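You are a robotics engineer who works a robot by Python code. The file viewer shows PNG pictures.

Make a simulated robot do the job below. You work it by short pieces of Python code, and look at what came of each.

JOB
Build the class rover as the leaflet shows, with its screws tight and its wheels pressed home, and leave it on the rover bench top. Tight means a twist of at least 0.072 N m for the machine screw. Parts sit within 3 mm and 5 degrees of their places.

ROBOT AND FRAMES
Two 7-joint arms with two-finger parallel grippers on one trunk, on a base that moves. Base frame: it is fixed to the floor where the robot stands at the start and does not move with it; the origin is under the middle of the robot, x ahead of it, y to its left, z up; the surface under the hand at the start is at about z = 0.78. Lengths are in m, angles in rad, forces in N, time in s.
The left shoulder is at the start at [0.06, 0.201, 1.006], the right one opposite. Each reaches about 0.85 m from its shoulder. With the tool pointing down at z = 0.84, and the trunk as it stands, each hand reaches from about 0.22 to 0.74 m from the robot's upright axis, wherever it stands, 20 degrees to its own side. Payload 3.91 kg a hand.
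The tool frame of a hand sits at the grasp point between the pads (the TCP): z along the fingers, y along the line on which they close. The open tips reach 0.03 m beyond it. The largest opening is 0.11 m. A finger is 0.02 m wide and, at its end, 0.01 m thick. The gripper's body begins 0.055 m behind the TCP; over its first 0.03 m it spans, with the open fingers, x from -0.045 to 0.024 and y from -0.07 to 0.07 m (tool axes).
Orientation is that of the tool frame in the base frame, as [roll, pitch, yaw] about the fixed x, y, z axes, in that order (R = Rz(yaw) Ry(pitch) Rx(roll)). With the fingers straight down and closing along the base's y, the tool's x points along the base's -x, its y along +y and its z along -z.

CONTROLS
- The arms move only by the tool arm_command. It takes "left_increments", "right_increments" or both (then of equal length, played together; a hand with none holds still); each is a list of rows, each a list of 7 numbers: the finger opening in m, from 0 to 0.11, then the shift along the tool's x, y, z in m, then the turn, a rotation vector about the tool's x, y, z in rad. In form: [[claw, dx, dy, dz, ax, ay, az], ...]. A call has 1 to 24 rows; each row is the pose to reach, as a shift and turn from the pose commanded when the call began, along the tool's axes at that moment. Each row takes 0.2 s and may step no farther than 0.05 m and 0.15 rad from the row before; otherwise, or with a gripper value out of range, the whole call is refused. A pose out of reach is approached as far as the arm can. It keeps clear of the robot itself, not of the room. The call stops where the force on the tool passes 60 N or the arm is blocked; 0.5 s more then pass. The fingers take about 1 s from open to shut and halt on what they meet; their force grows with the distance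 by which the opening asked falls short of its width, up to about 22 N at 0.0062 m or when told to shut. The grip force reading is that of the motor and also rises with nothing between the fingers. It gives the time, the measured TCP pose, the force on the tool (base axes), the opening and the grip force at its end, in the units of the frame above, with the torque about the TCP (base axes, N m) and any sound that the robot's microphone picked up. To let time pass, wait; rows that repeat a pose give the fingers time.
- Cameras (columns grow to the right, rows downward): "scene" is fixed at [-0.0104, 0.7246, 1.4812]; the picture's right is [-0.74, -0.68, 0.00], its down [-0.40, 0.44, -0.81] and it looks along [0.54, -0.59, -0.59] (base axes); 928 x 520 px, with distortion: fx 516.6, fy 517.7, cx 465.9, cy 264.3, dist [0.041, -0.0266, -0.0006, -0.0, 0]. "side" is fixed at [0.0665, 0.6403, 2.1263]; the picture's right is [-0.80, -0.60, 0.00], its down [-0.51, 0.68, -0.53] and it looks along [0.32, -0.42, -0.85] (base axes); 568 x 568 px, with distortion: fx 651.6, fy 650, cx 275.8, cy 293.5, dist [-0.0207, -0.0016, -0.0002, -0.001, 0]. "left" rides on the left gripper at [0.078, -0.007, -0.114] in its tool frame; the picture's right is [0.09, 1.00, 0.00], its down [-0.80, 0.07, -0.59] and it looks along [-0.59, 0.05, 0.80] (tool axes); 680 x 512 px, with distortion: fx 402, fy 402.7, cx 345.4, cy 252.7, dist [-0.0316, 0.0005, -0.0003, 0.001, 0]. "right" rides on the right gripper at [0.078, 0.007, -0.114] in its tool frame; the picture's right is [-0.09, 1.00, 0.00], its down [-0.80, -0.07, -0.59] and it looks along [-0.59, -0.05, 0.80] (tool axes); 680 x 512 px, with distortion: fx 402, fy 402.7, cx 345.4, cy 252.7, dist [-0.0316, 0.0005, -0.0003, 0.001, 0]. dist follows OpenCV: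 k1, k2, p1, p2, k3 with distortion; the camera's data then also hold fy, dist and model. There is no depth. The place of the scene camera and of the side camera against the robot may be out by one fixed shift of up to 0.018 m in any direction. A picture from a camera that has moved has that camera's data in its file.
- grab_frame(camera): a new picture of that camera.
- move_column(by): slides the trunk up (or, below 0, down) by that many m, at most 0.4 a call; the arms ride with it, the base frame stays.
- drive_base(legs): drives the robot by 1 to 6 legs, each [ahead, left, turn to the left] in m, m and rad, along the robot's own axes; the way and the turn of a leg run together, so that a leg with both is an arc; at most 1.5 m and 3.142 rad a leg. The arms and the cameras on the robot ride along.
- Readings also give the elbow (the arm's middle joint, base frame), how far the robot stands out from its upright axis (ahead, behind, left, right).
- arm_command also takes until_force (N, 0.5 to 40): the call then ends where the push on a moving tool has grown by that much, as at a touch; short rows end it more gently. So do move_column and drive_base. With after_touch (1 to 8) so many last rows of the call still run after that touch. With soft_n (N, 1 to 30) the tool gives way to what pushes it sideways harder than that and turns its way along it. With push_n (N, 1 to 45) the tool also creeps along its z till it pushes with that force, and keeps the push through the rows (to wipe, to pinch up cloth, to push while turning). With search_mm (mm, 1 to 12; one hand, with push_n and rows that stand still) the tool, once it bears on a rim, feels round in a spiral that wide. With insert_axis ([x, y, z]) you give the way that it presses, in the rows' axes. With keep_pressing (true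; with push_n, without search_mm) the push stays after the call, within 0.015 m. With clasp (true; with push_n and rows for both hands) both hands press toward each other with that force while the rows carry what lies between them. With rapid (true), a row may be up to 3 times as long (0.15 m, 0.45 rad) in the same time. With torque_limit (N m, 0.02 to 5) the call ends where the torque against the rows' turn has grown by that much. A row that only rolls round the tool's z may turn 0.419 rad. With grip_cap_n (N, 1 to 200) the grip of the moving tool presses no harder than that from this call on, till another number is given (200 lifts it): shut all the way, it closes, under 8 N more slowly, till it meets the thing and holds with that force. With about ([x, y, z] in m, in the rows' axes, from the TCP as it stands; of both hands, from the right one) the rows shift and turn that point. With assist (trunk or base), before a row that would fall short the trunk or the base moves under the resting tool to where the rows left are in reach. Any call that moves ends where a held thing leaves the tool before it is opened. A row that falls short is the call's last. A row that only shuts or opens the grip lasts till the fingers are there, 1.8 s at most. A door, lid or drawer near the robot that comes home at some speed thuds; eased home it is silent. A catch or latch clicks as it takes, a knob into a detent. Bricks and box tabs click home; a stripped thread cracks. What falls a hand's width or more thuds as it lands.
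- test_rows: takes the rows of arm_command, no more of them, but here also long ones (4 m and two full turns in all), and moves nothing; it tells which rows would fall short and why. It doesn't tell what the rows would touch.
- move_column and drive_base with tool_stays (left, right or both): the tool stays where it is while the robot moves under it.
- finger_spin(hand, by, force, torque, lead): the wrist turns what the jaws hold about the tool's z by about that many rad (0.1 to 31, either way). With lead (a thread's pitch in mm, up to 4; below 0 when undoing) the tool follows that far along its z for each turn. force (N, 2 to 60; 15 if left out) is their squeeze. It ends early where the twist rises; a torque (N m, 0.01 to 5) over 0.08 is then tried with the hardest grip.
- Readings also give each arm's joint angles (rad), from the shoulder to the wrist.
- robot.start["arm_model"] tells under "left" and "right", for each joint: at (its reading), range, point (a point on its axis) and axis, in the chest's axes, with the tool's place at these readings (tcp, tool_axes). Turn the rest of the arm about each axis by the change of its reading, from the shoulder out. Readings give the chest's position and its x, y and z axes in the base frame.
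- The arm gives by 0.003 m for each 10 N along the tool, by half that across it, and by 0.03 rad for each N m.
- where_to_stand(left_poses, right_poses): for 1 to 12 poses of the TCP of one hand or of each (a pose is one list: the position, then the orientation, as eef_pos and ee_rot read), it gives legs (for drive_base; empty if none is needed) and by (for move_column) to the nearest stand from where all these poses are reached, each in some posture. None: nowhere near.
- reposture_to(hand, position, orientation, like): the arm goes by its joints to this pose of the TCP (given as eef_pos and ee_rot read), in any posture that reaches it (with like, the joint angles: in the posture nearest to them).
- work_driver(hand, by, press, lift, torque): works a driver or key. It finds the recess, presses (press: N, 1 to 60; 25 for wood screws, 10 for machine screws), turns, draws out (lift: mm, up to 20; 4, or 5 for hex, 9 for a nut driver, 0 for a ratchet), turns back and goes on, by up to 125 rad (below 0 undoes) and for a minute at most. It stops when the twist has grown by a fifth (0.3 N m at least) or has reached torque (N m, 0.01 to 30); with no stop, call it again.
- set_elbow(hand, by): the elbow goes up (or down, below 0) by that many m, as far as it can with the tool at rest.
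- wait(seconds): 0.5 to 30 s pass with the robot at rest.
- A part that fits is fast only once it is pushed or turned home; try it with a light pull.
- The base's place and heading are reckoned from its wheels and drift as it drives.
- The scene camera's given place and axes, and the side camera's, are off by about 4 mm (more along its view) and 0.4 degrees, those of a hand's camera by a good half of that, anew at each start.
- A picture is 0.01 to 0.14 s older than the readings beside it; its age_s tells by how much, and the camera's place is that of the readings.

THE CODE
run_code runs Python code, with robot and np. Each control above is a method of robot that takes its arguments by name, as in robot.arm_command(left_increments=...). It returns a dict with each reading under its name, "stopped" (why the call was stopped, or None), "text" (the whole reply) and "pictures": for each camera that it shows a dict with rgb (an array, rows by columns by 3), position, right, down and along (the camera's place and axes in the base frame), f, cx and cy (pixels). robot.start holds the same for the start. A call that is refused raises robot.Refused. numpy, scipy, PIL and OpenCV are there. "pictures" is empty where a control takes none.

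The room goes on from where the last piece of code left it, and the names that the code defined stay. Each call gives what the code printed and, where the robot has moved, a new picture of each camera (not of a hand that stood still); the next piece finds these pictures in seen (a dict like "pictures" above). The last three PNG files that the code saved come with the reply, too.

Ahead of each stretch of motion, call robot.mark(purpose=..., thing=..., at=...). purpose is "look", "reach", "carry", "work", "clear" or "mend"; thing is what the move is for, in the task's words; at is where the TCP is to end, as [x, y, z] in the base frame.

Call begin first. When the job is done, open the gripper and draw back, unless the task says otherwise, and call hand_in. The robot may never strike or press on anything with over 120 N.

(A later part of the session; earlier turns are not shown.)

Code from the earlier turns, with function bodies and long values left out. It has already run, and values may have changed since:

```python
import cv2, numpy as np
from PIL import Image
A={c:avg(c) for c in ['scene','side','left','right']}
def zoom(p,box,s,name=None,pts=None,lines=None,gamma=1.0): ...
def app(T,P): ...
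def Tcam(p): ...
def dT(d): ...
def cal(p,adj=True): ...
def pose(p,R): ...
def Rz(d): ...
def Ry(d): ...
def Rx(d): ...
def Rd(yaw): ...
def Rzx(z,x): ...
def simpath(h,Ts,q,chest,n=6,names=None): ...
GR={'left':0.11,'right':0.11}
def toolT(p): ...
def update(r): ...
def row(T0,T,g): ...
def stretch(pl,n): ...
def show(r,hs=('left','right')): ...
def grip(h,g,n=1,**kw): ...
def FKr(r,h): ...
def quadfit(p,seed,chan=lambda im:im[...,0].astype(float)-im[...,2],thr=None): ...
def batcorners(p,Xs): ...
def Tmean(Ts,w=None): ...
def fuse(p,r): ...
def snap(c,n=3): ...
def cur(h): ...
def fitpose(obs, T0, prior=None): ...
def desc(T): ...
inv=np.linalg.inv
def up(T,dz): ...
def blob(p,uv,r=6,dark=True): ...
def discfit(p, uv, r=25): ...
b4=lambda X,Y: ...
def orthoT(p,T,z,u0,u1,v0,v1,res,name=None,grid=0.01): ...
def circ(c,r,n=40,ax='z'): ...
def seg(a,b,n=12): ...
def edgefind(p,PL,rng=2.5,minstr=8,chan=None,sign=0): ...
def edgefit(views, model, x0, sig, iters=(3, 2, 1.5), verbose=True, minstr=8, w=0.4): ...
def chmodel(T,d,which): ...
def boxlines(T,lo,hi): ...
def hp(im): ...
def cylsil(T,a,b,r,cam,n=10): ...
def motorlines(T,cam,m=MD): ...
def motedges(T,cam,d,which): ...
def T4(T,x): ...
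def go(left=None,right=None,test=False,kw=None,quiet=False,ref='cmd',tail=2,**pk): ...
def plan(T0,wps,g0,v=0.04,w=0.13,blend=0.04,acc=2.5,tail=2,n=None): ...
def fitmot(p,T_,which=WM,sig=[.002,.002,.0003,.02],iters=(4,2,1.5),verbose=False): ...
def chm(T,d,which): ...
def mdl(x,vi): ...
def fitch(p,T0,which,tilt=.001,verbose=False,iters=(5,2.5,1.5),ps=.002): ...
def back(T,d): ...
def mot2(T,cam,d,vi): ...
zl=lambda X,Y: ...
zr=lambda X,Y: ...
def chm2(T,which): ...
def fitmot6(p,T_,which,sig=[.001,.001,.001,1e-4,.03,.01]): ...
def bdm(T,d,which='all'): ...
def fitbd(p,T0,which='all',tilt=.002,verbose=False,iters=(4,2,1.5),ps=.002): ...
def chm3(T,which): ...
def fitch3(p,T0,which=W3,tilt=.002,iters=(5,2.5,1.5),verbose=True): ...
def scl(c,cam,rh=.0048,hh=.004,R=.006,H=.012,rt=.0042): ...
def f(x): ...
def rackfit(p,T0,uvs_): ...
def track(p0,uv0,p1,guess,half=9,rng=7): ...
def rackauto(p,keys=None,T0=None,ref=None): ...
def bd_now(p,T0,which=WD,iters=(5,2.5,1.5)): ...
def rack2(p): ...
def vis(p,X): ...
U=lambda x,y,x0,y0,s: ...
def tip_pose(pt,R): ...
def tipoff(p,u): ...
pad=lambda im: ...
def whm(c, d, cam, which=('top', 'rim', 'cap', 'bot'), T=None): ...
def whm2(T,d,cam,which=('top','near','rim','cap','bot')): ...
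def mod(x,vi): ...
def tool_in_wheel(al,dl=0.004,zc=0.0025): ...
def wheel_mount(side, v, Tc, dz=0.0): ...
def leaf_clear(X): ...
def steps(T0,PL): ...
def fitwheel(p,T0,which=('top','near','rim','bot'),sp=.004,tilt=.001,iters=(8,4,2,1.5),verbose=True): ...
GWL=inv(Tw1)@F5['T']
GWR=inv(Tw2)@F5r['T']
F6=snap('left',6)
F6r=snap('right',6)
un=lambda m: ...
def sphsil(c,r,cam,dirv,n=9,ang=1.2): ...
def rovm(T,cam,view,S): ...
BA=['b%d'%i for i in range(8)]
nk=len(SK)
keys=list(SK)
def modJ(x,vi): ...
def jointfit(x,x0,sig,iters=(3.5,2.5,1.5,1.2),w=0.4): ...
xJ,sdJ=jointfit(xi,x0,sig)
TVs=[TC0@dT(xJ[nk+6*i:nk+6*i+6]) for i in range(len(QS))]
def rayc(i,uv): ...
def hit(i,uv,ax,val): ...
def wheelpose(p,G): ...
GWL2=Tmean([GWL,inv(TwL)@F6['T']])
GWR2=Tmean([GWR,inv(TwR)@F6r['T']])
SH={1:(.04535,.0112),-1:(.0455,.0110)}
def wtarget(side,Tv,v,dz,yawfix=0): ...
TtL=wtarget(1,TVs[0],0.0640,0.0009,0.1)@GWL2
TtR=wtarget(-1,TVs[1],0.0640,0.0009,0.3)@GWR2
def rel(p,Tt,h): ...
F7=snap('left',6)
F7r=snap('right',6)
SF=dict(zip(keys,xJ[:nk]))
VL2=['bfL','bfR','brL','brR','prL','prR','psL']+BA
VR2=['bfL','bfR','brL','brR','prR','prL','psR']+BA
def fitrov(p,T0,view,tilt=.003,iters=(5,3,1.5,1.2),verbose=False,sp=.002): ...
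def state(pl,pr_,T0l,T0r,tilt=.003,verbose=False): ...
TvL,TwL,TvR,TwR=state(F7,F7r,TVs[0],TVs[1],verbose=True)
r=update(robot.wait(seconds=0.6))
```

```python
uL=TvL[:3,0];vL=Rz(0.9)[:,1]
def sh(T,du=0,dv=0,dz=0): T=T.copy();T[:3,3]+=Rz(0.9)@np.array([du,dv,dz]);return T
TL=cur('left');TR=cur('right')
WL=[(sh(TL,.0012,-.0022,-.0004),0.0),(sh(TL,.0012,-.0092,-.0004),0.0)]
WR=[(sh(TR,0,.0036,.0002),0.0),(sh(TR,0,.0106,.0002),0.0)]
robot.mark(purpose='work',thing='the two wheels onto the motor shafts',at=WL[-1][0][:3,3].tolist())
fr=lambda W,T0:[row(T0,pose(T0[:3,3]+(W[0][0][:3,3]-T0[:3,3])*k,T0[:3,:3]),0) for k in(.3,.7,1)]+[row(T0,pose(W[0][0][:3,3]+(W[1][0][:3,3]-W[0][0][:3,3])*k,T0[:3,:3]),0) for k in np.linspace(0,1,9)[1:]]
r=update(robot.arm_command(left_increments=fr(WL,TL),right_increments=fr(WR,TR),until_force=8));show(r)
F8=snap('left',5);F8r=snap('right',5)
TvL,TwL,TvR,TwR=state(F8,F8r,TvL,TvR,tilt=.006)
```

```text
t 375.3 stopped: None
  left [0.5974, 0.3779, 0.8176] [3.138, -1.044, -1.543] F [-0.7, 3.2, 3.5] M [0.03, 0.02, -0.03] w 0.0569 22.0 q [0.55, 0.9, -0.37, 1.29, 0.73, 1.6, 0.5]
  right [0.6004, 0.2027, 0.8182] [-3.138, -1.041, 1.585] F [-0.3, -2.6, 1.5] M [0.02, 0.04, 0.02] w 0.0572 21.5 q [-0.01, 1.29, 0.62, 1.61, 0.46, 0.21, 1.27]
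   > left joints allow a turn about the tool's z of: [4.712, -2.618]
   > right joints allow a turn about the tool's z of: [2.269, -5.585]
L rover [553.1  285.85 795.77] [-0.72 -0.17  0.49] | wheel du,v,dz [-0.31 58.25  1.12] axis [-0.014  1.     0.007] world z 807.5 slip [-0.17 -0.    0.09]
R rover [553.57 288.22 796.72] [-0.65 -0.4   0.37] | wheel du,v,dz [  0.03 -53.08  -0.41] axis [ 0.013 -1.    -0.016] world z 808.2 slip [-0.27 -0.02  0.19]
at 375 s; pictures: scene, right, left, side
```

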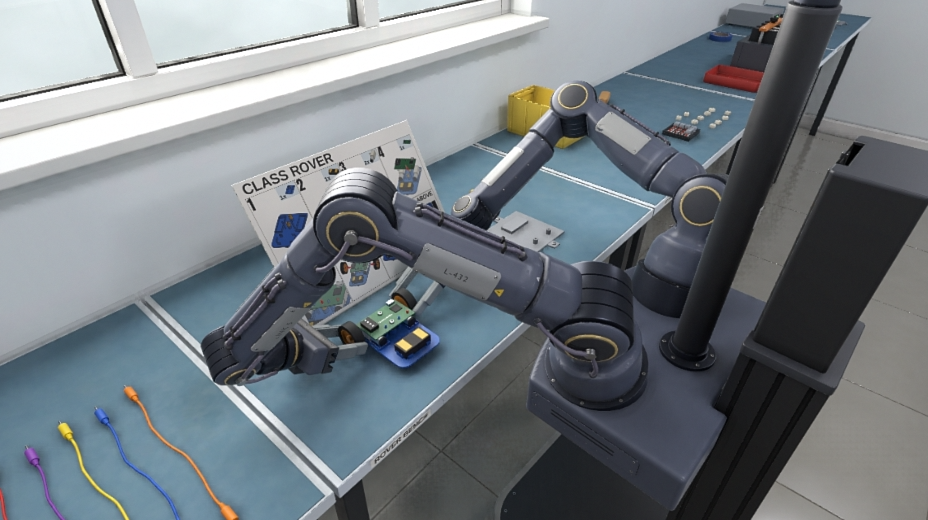

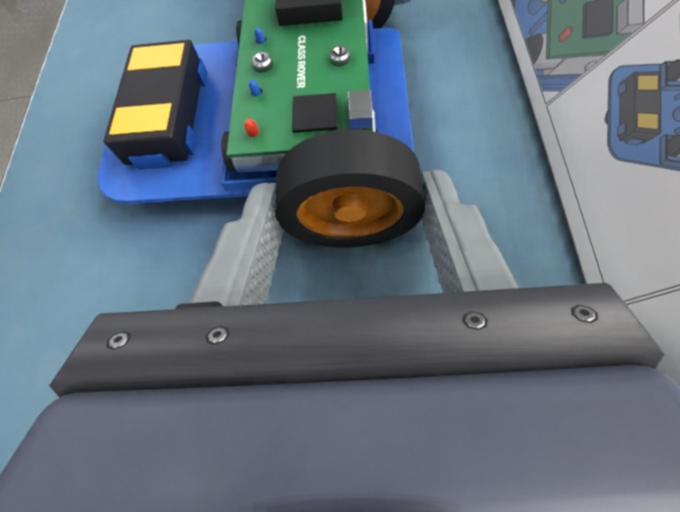

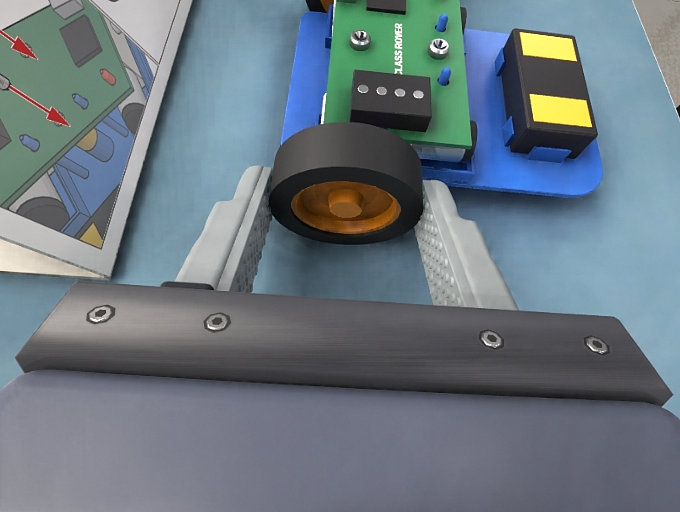

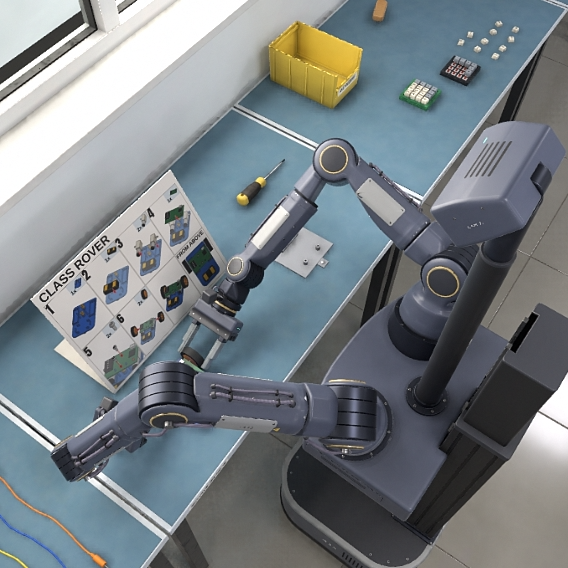

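```python
TL=cur('left');TR=cur('right')
n=14
rl=[row(TL,sh(TL,.0002*min(1,i/3),-.012*i/n,0),0) for i in range(1,n+1)];rr=[row(TR,sh(TR,0,.007*i/n,0),0) for i in range(1,n+1)]
robot.mark(purpose='work',thing='the two wheels, pressed home',at=sh(TL,0,-.006,0)[:3,3].tolist())
r=update(robot.arm_command(left_increments=rl,right_increments=rr,until_force=17));show(r)
F9=snap('left',5);F9r=snap('right',5)
TvL,TwL,TvR,TwR=state(F9,F9r,TvL,TvR,tilt=.008)
```

```text
t 378.4 stopped: None
  left [0.5974, 0.3716, 0.8174] [3.137, -1.039, -1.545] F [0.8, 15.5, 4.6] M [-0.06, -0.03, -0.1] w 0.0569 21.9 q [0.54, 0.89, -0.37, 1.32, 0.73, 1.58, 0.5]
  right [0.6005, 0.2061, 0.8169] [3.137, -1.041, 1.593] F [0.3, -15.7, 0.7] M [0.03, -0.11, 0.11] w 0.0572 22.4 q [-0.01, 1.3, 0.62, 1.6, 0.46, 0.21, 1.27]
   > left joints allow a turn about the tool's z of: [4.712, -2.618]
   > right joints allow a turn about the tool's z of: [2.269, -5.585]
   > heard: snap, snap
L rover [553.83 285.83 796.4 ] [-0.07 -0.49  1.23] | wheel du,v,dz [ 0.06 51.4  -0.33] axis [-0.001  1.    -0.01 ] world z 807.6 slip [-0.28  0.01  0.22]
R rover [552.85 288.88 796.44] [-0.05 -0.74  1.24] | wheel du,v,dz [ -0.04 -51.32  -0.92] axis [-0.002 -1.    -0.01 ] world z 807.1 slip [-0.17  0.01  0.17]
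at 378 s; pictures: scene, left, side
```

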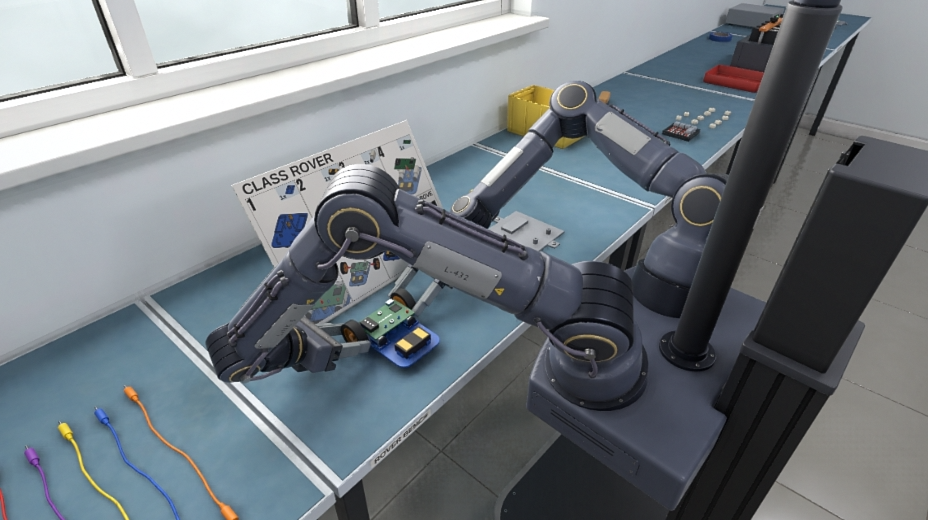

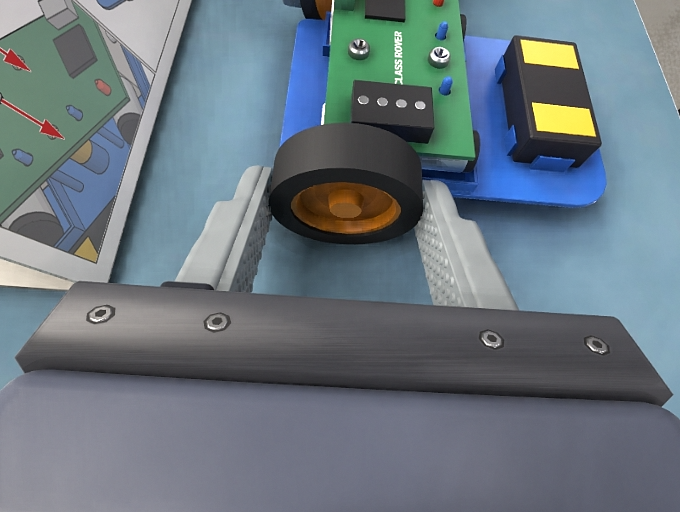

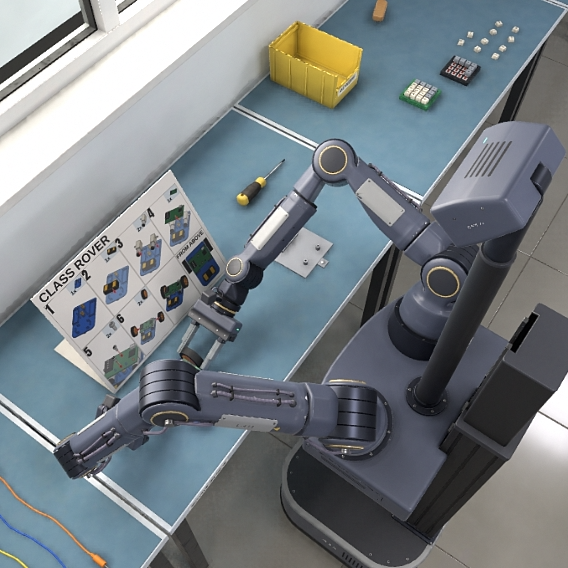

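```python
TL=cur('left');TR=cur('right')
ks=[.15,.4,.65,.85,.97,1,1,1]
rl=[row(TL,sh(TL,0,.0073*k,0.0005*k),0) for k in ks];rr=[row(TR,sh(TR,0,-.0068*k,0.0003*k),0) for k in ks]
robot.mark(purpose='work',thing='the two wheels: light pull to check them',at=sh(TL,0,.002,0)[:3,3].tolist())
r=update(robot.arm_command(left_increments=rl,right_increments=rr));show(r)
F10=snap('left',5);F10r=snap('right',5)
TvL,TwL,TvR,TwR=state(F10,F10r,TvL,TvR,tilt=.008)
```

```text
t 380.1 stopped: None
  left [0.5971, 0.3723, 0.8181] [3.134, -1.041, -1.545] F [-1.2, 0.0, 2.4] M [0.06, -0.02, -0.1] w 0.0569 21.7 q [0.54, 0.89, -0.37, 1.31, 0.73, 1.58, 0.5]
  right [0.5995, 0.2041, 0.8175] [3.14, -1.041, 1.59] F [1.3, 2.2, -1.8] M [-0.01, -0.13, -0.07] w 0.0572 21.6 q [-0.01, 1.29, 0.62, 1.61, 0.46, 0.2, 1.27]
   > left joints allow a turn about the tool's z of: [4.712, -2.618]
   > right joints allow a turn about the tool's z of: [2.269, -5.585]
L rover [552.99 285.86 796.42] [-0.08 -0.52  0.96] | wheel du,v,dz [ 0.08 51.52 -0.38] axis [-0.002  1.    -0.013] world z 807.6 slip [-0.27  0.01  0.22]
R rover [553.13 287.33 796.51] [-0.1  -0.64  1.08] | wheel du,v,dz [ -0.1  -51.6   -0.87] axis [ 0.    -1.    -0.012] world z 807.2 slip [-0.17 -0.01  0.17]
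at 380 s; pictures: scene, side
```

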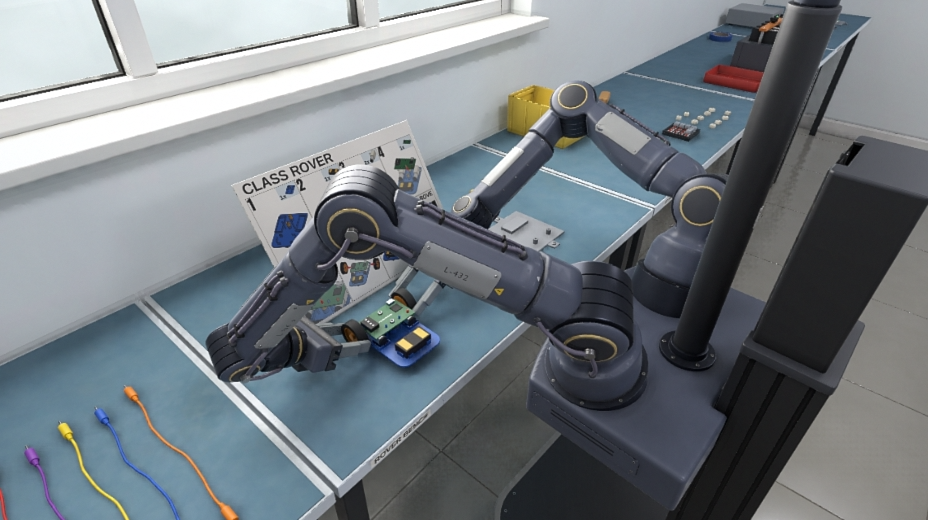

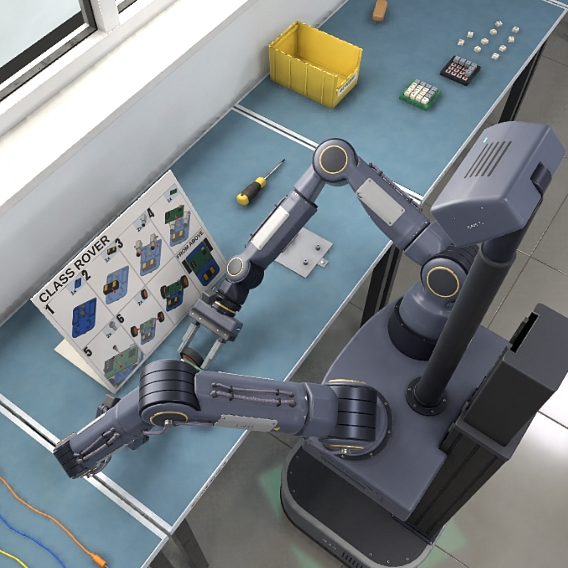

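```python
TL=cur('left');TR=cur('right')
ks=[.5,1,1,1]
rl=[row(TL,sh(TL,0,.0019*k,0),0) for k in ks];rr=[row(TR,sh(TR,0,-.0010*k,0),0) for k in ks]
r=update(robot.arm_command(left_increments=rl,right_increments=rr));show(r)
F11=snap('left',5);F11r=snap('right',5)
TvL,TwL,TvR,TwR=state(F11,F11r,TvL,TvR,tilt=.008)
```

```text
t 381.0 stopped: None
  left [0.5974, 0.3723, 0.818] [3.131, -1.044, -1.543] F [-3.5, -4.1, 3.8] M [-0.01, 0.06, -0.09] w 0.0569 21.9 q [0.55, 0.9, -0.37, 1.31, 0.72, 1.59, 0.51]
  right [0.5993, 0.2039, 0.8175] [-3.141, -1.043, 1.586] F [2.3, 2.9, -1.1] M [-0.06, -0.08, -0.1] w 0.0572 22.5 q [-0.01, 1.29, 0.62, 1.61, 0.46, 0.2, 1.27]
   > left joints allow a turn about the tool's z of: [4.712, -2.618]
   > right joints allow a turn about the tool's z of: [2.269, -5.585]
L rover [552.85 286.17 796.71] [-0.07 -0.41  0.81] | wheel du,v,dz [ 0.06 51.67 -0.42] axis [-0.002  1.    -0.013] world z 807.7 slip [-0.21  0.02  0.19]
R rover [553.16 287.37 796.66] [-0.08 -0.54  0.87] | wheel du,v,dz [ -0.1  -51.63  -0.88] axis [ 0.002 -1.    -0.012] world z 807.3 slip [-0.21  0.    0.18]
at 381 s; pictures: scene, side
```

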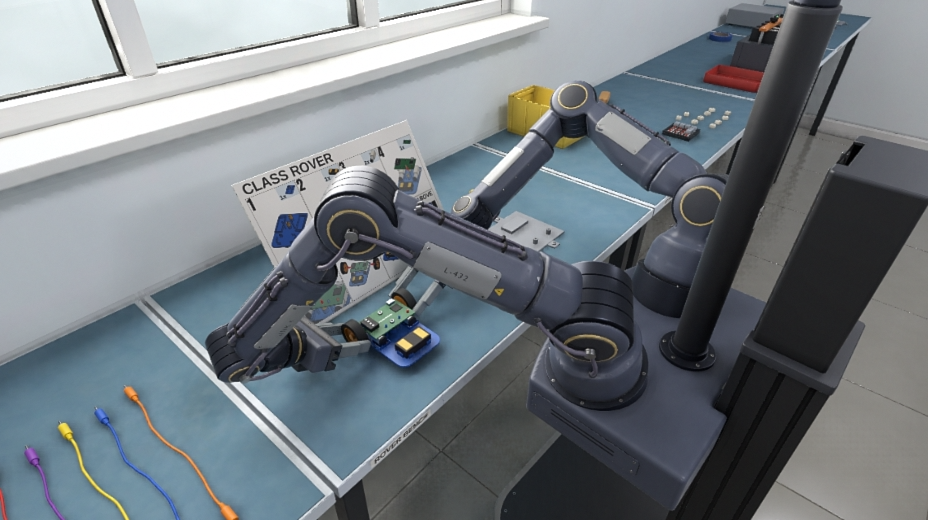

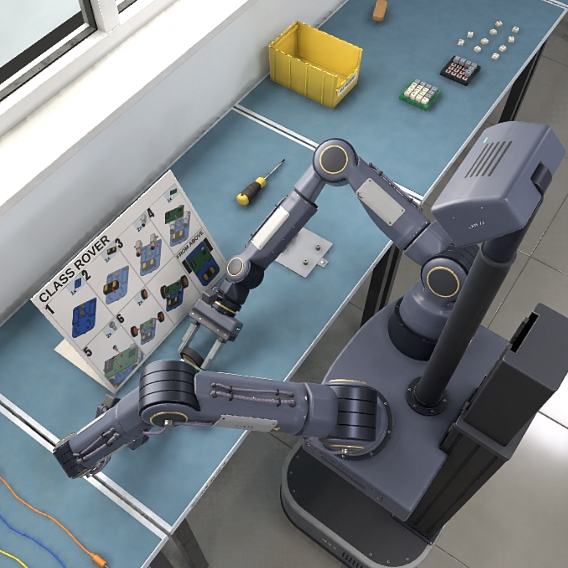

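```python
TL=cur('left');TR=cur('right')
EL=up(back(TL,0.085),0.075);ER=up(back(TR,0.085),0.075);EL[0,3]-=0.01;ER[0,3]-=0.02
pl=plan(TL,[(back(TL,0.035),0.078),(EL,0.078)],0.078,v=0.03,tail=1.5,blend=0.02);pr_=plan(TR,[(back(TR,0.035),0.078),(ER,0.078)],0.078,v=0.03,tail=1.5,blend=0.02,n=len(pl))
robot.mark(purpose='clear',thing='the finished rover',at=EL[:3,3].tolist())
op=[[0.078,0,0,0,0,0,0]]
r=update(robot.arm_command(left_increments=op+[row(TL,*x) for x in pl],right_increments=op+[row(TR,*x) for x in pr_]));GR['left']=GR['right']=0.078;show(r)
F12=snap('left',6);F12r=snap('right',6);S13=snap('scene',6);D13=snap('side',6)
zoom(F12,(240,50,520,230),4,'a.png',gamma=.85);zoom(F12r,(170,50,450,230),4,'b.png',gamma=.85);zoom(S13,(320,270,460,380),7,'c.png')
```

```text
t 384.6 stopped: None
  left [0.5858, 0.4475, 0.9355] [3.14, -1.042, -1.544] F [-1.2, 0.3, 0.6] M [0.01, 0.02, 0.02] w 0.078 0.0 q [0.62, 0.75, -0.39, 1.09, 0.68, 1.9, 0.65]
  right [0.5796, 0.1289, 0.9362] [-3.138, -1.041, 1.584] F [0.4, 0.0, 0.3] M [-0.02, 0.0, -0.04] w 0.0784 0.0 q [0.07, 0.87, 0.64, 1.84, 0.54, 0.37, 1.39]
   > left joints allow a turn about the tool's z of: [4.712, -2.443]
   > right joints allow a turn about the tool's z of: [2.094, -5.76]
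at 385 s; pictures: scene, right, left, side, a.png, b.png, c.png
```

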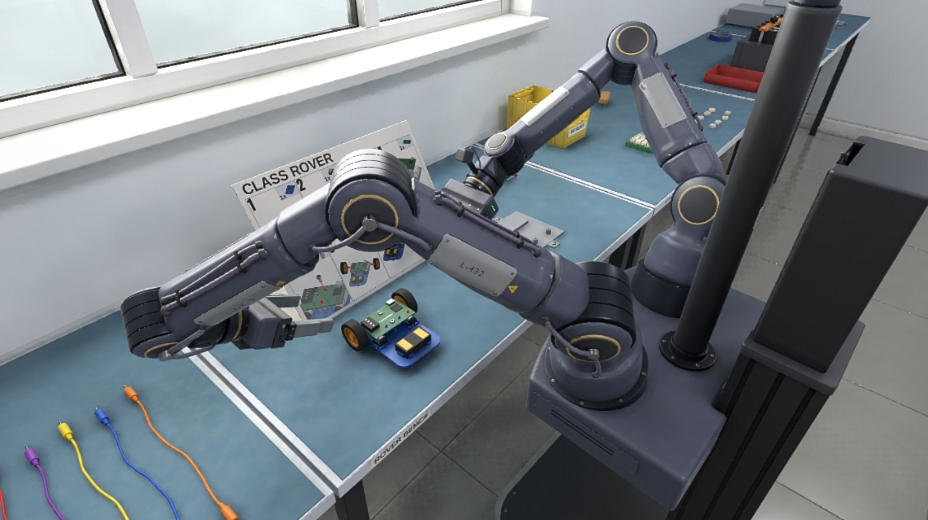

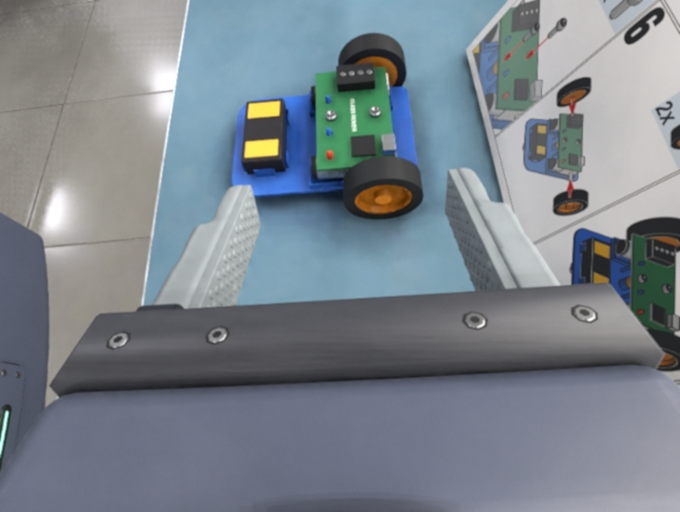

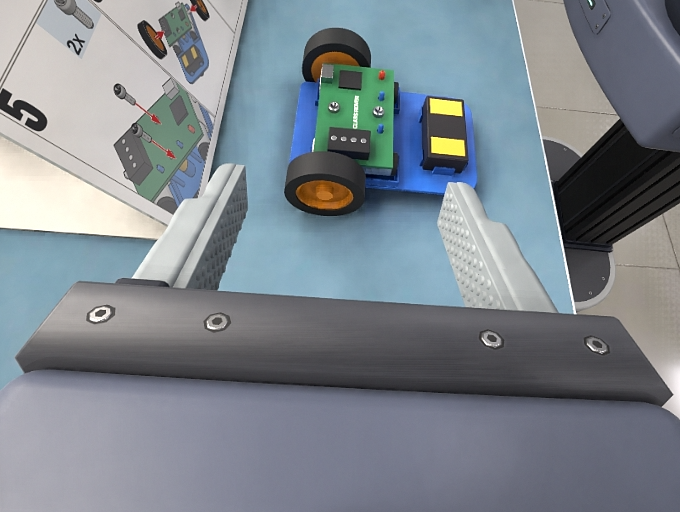

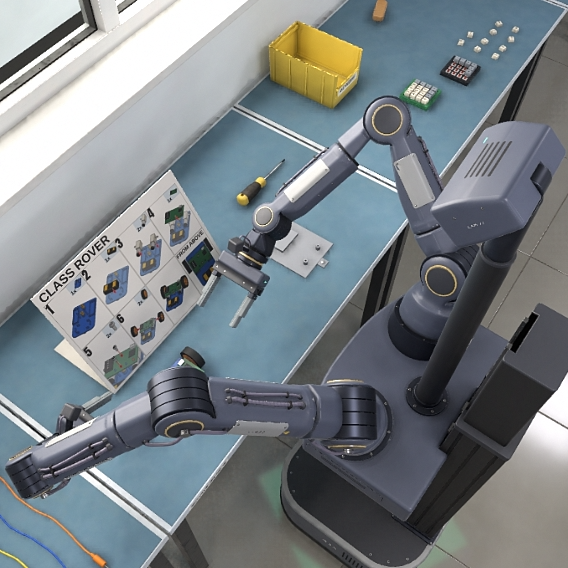

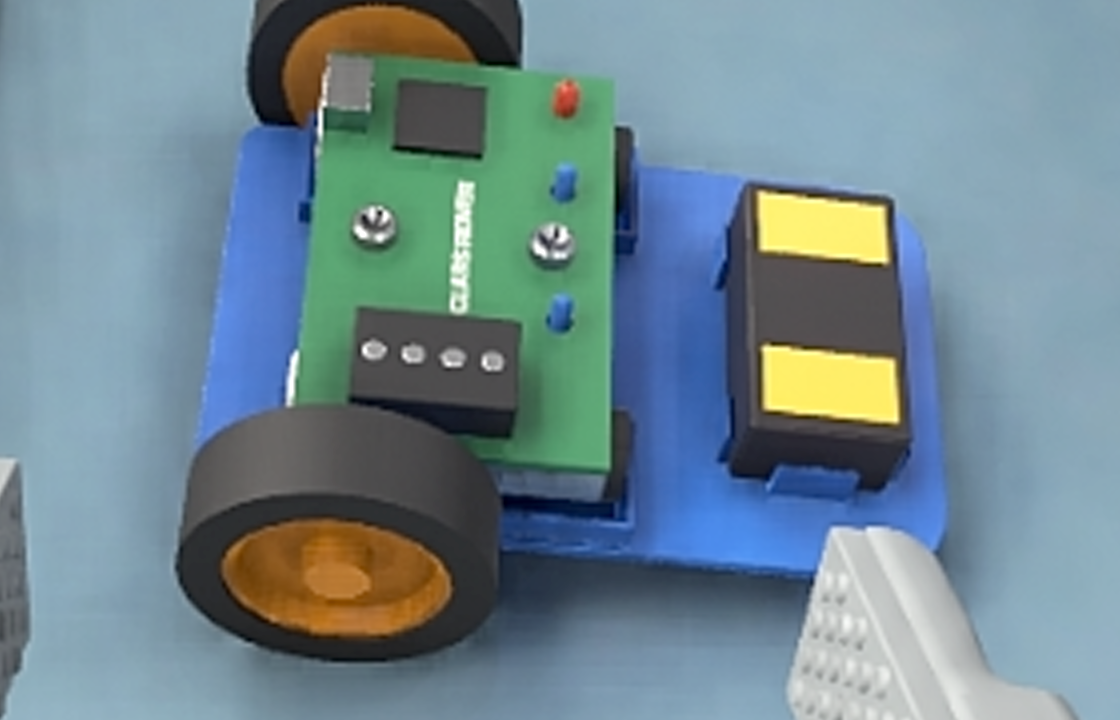

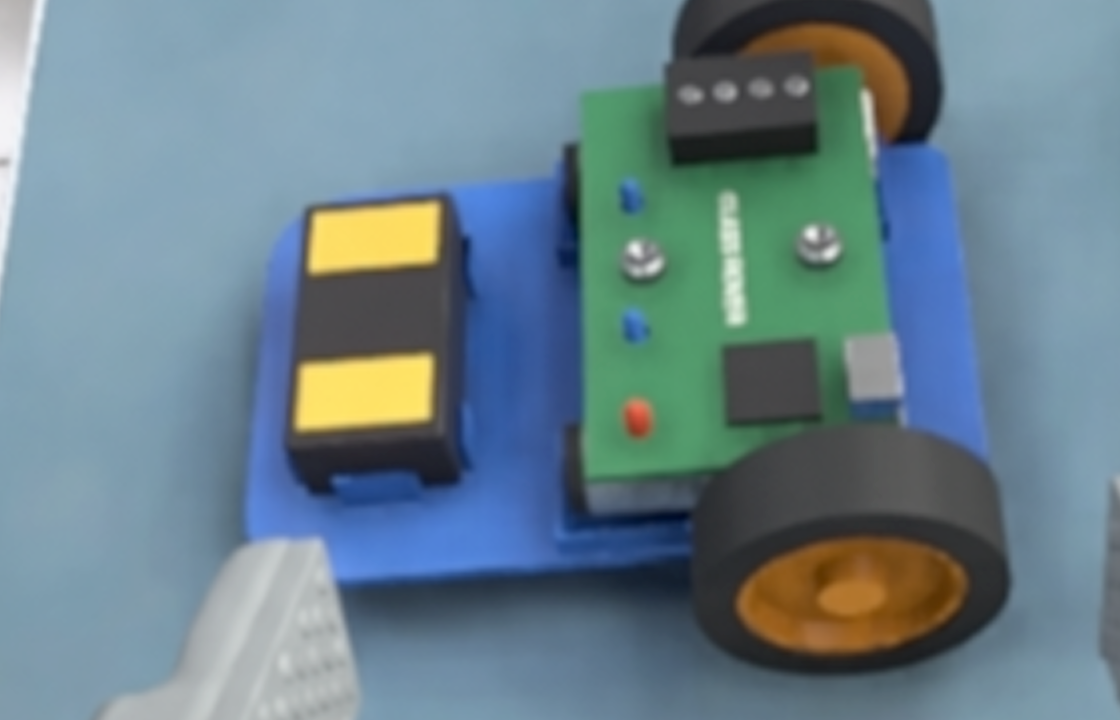

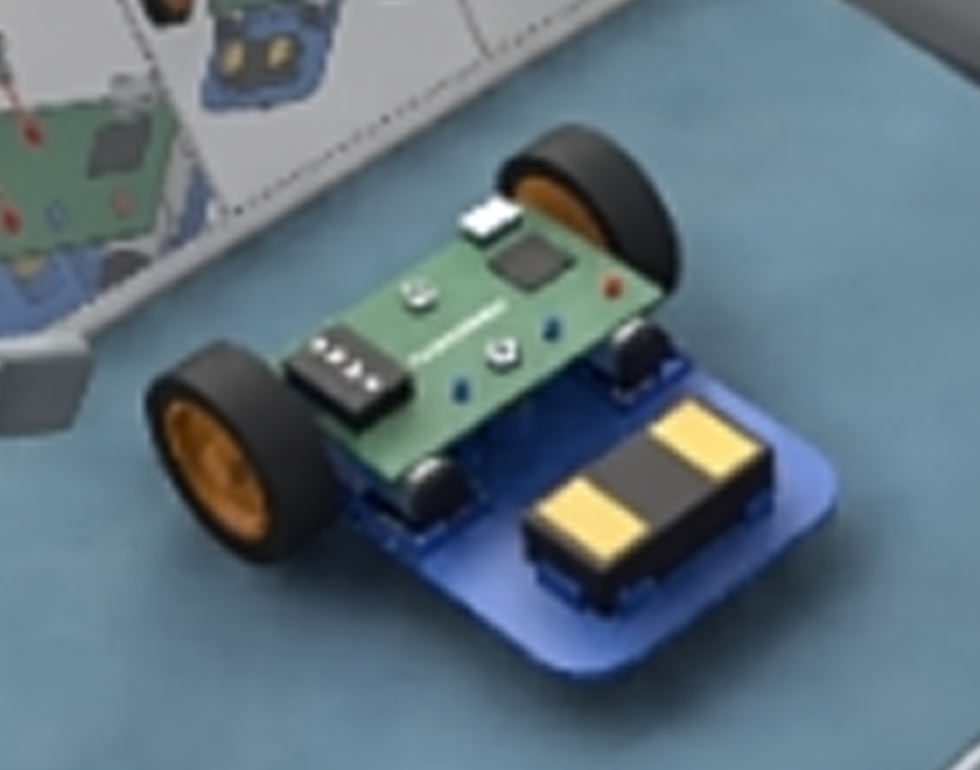

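```python
for nm,p,T0,view,side,Tw0 in(('L',F12,TvL,['bfL','bfR','brR','prR','prL']+BA,1,TwL),('R',F12r,TvR,['bfL','bfR','brR','prR','prL']+BA,-1,TwR)):
    Tv=fitrov(p,T0,view,.006,iters=(6,3,1.5,1.2))
    Tw=fitwheel(p,Tv@inv(T0)@Tw0,which=('top','rim','bot'),sp=.002,tilt=.02,iters=(4,2,1.5),verbose=False)
    D=inv(Tv)@Tw;u,z=SH[side];print(nm,desc(Tv),np.round((D[:3,3]-[u,0,z])*1000,2),np.round(D[:3,2],3))
Image.fromarray(np.hstack([A['side']['rgb'],D13['rgb']])).save('a.png')
Image.fromarray(np.hstack([zoom(A['side'],(220,140,320,220),6),zoom(D13,(220,140,320,220),6)])).save('b.png')
r=update(robot.wait(seconds=1.0));G2=snap('left',4)
print(np.abs(G2['rgb'][30:220,280:480].astype(float)-F12['rgb'][30:220,280:480]).mean())
```

```text
L [553.64 285.55 797.05] [-0.06 -0.82  0.49] [-0.22 52.21 -0.24] [-0.004  1.    -0.017]
R [552.17 287.19 797.57] [-0.1  -0.84  0.71] [ -0.13 -51.27  -1.09] [ 0.006 -1.    -0.013]
7.147868421052632
at 386 s; pictures: scene, side, a.png, b.png
```

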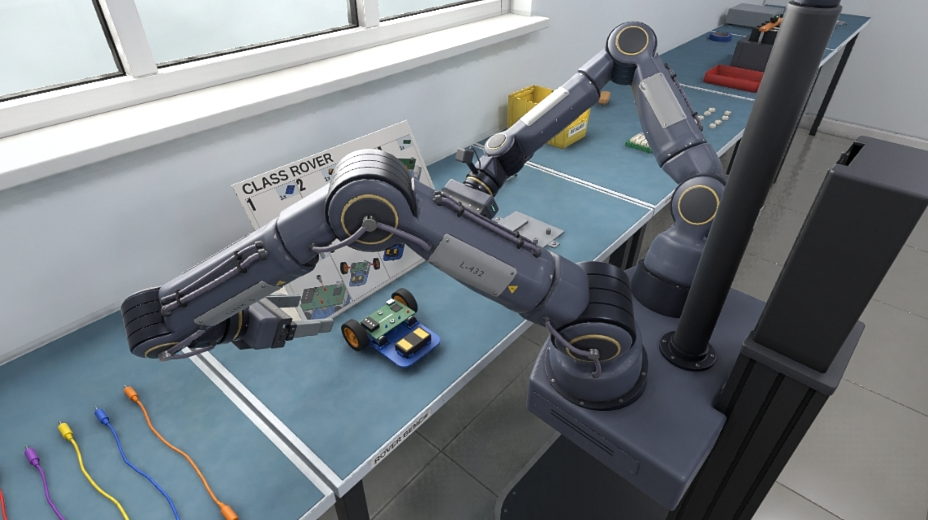

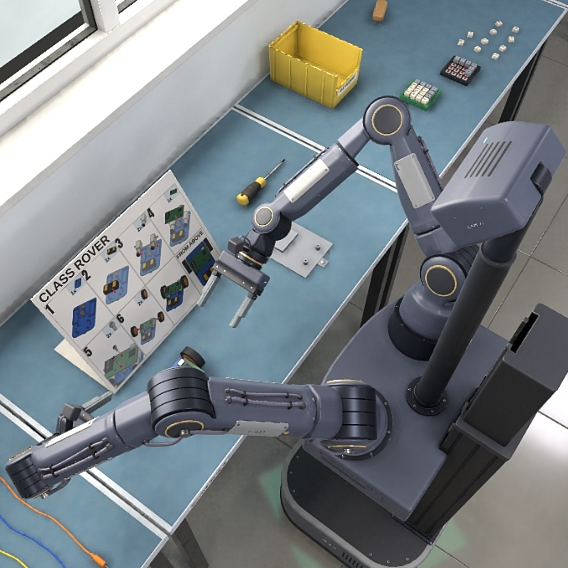

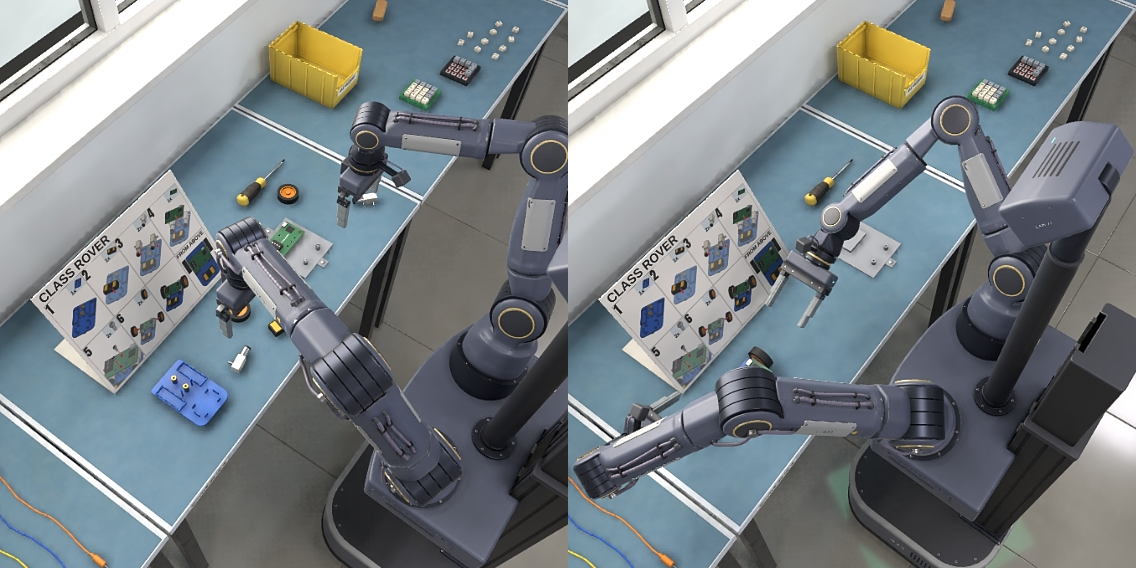

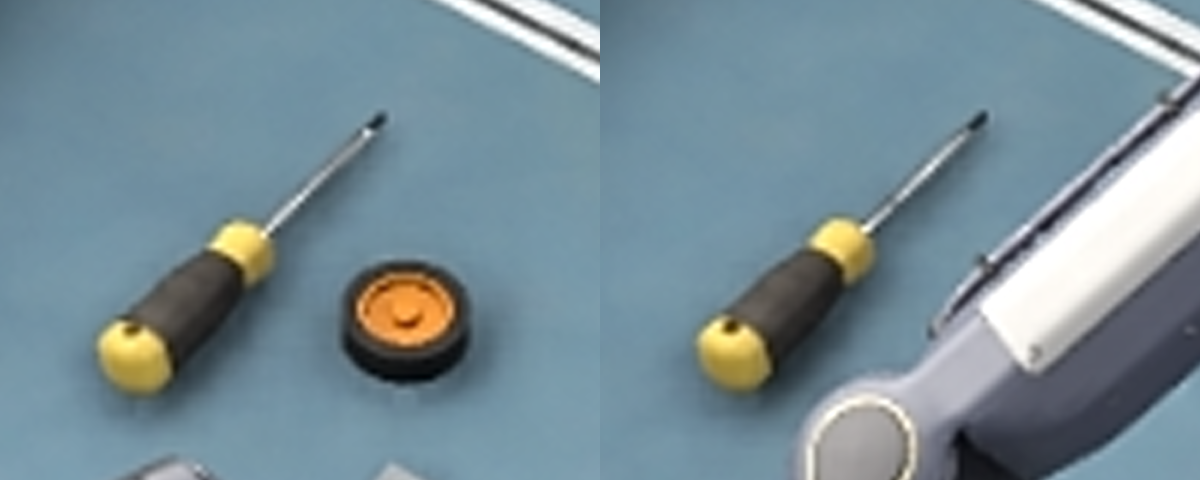

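```python
S14=snap('scene',6)
g=lambda p,b:cv2.cvtColor(p['rgb'][b[1]:b[3],b[0]:b[2]],cv2.COLOR_RGB2GRAY).astype(np.float32)
def shift(a,b):
    W=np.eye(2,3,dtype=np.float32);cc,W=cv2.findTransformECC(a,b,W,cv2.MOTION_TRANSLATION);return np.round(W[:,2],3),round(cc,4),round(float(a.mean()),1),round(float(b.mean()),1)
print('scene rover',shift(g(S13,(338,285,445,372)),g(S14,(338,285,445,372))))
print('left rover',shift(g(F12,(280,30,480,180)),g(G2,(280,30,480,180))),'left leaflet',shift(g(F12,(60,20,220,150)),g(G2,(60,20,220,150))))
```

```text
scene rover (array([ 0.008, -0.003], dtype=float32), 0.9994, 99.1, 100.0)
left rover (array([0.133, 0.064], dtype=float32), 0.9988, 109.2, 115.9) left leaflet (array([-0.074,  0.017], dtype=float32), 0.9995, 160.5, 170.3)
at 386 s; pictures: none, as the robot has not moved
```

Request:
hand_in()

```text
Handed in.
```

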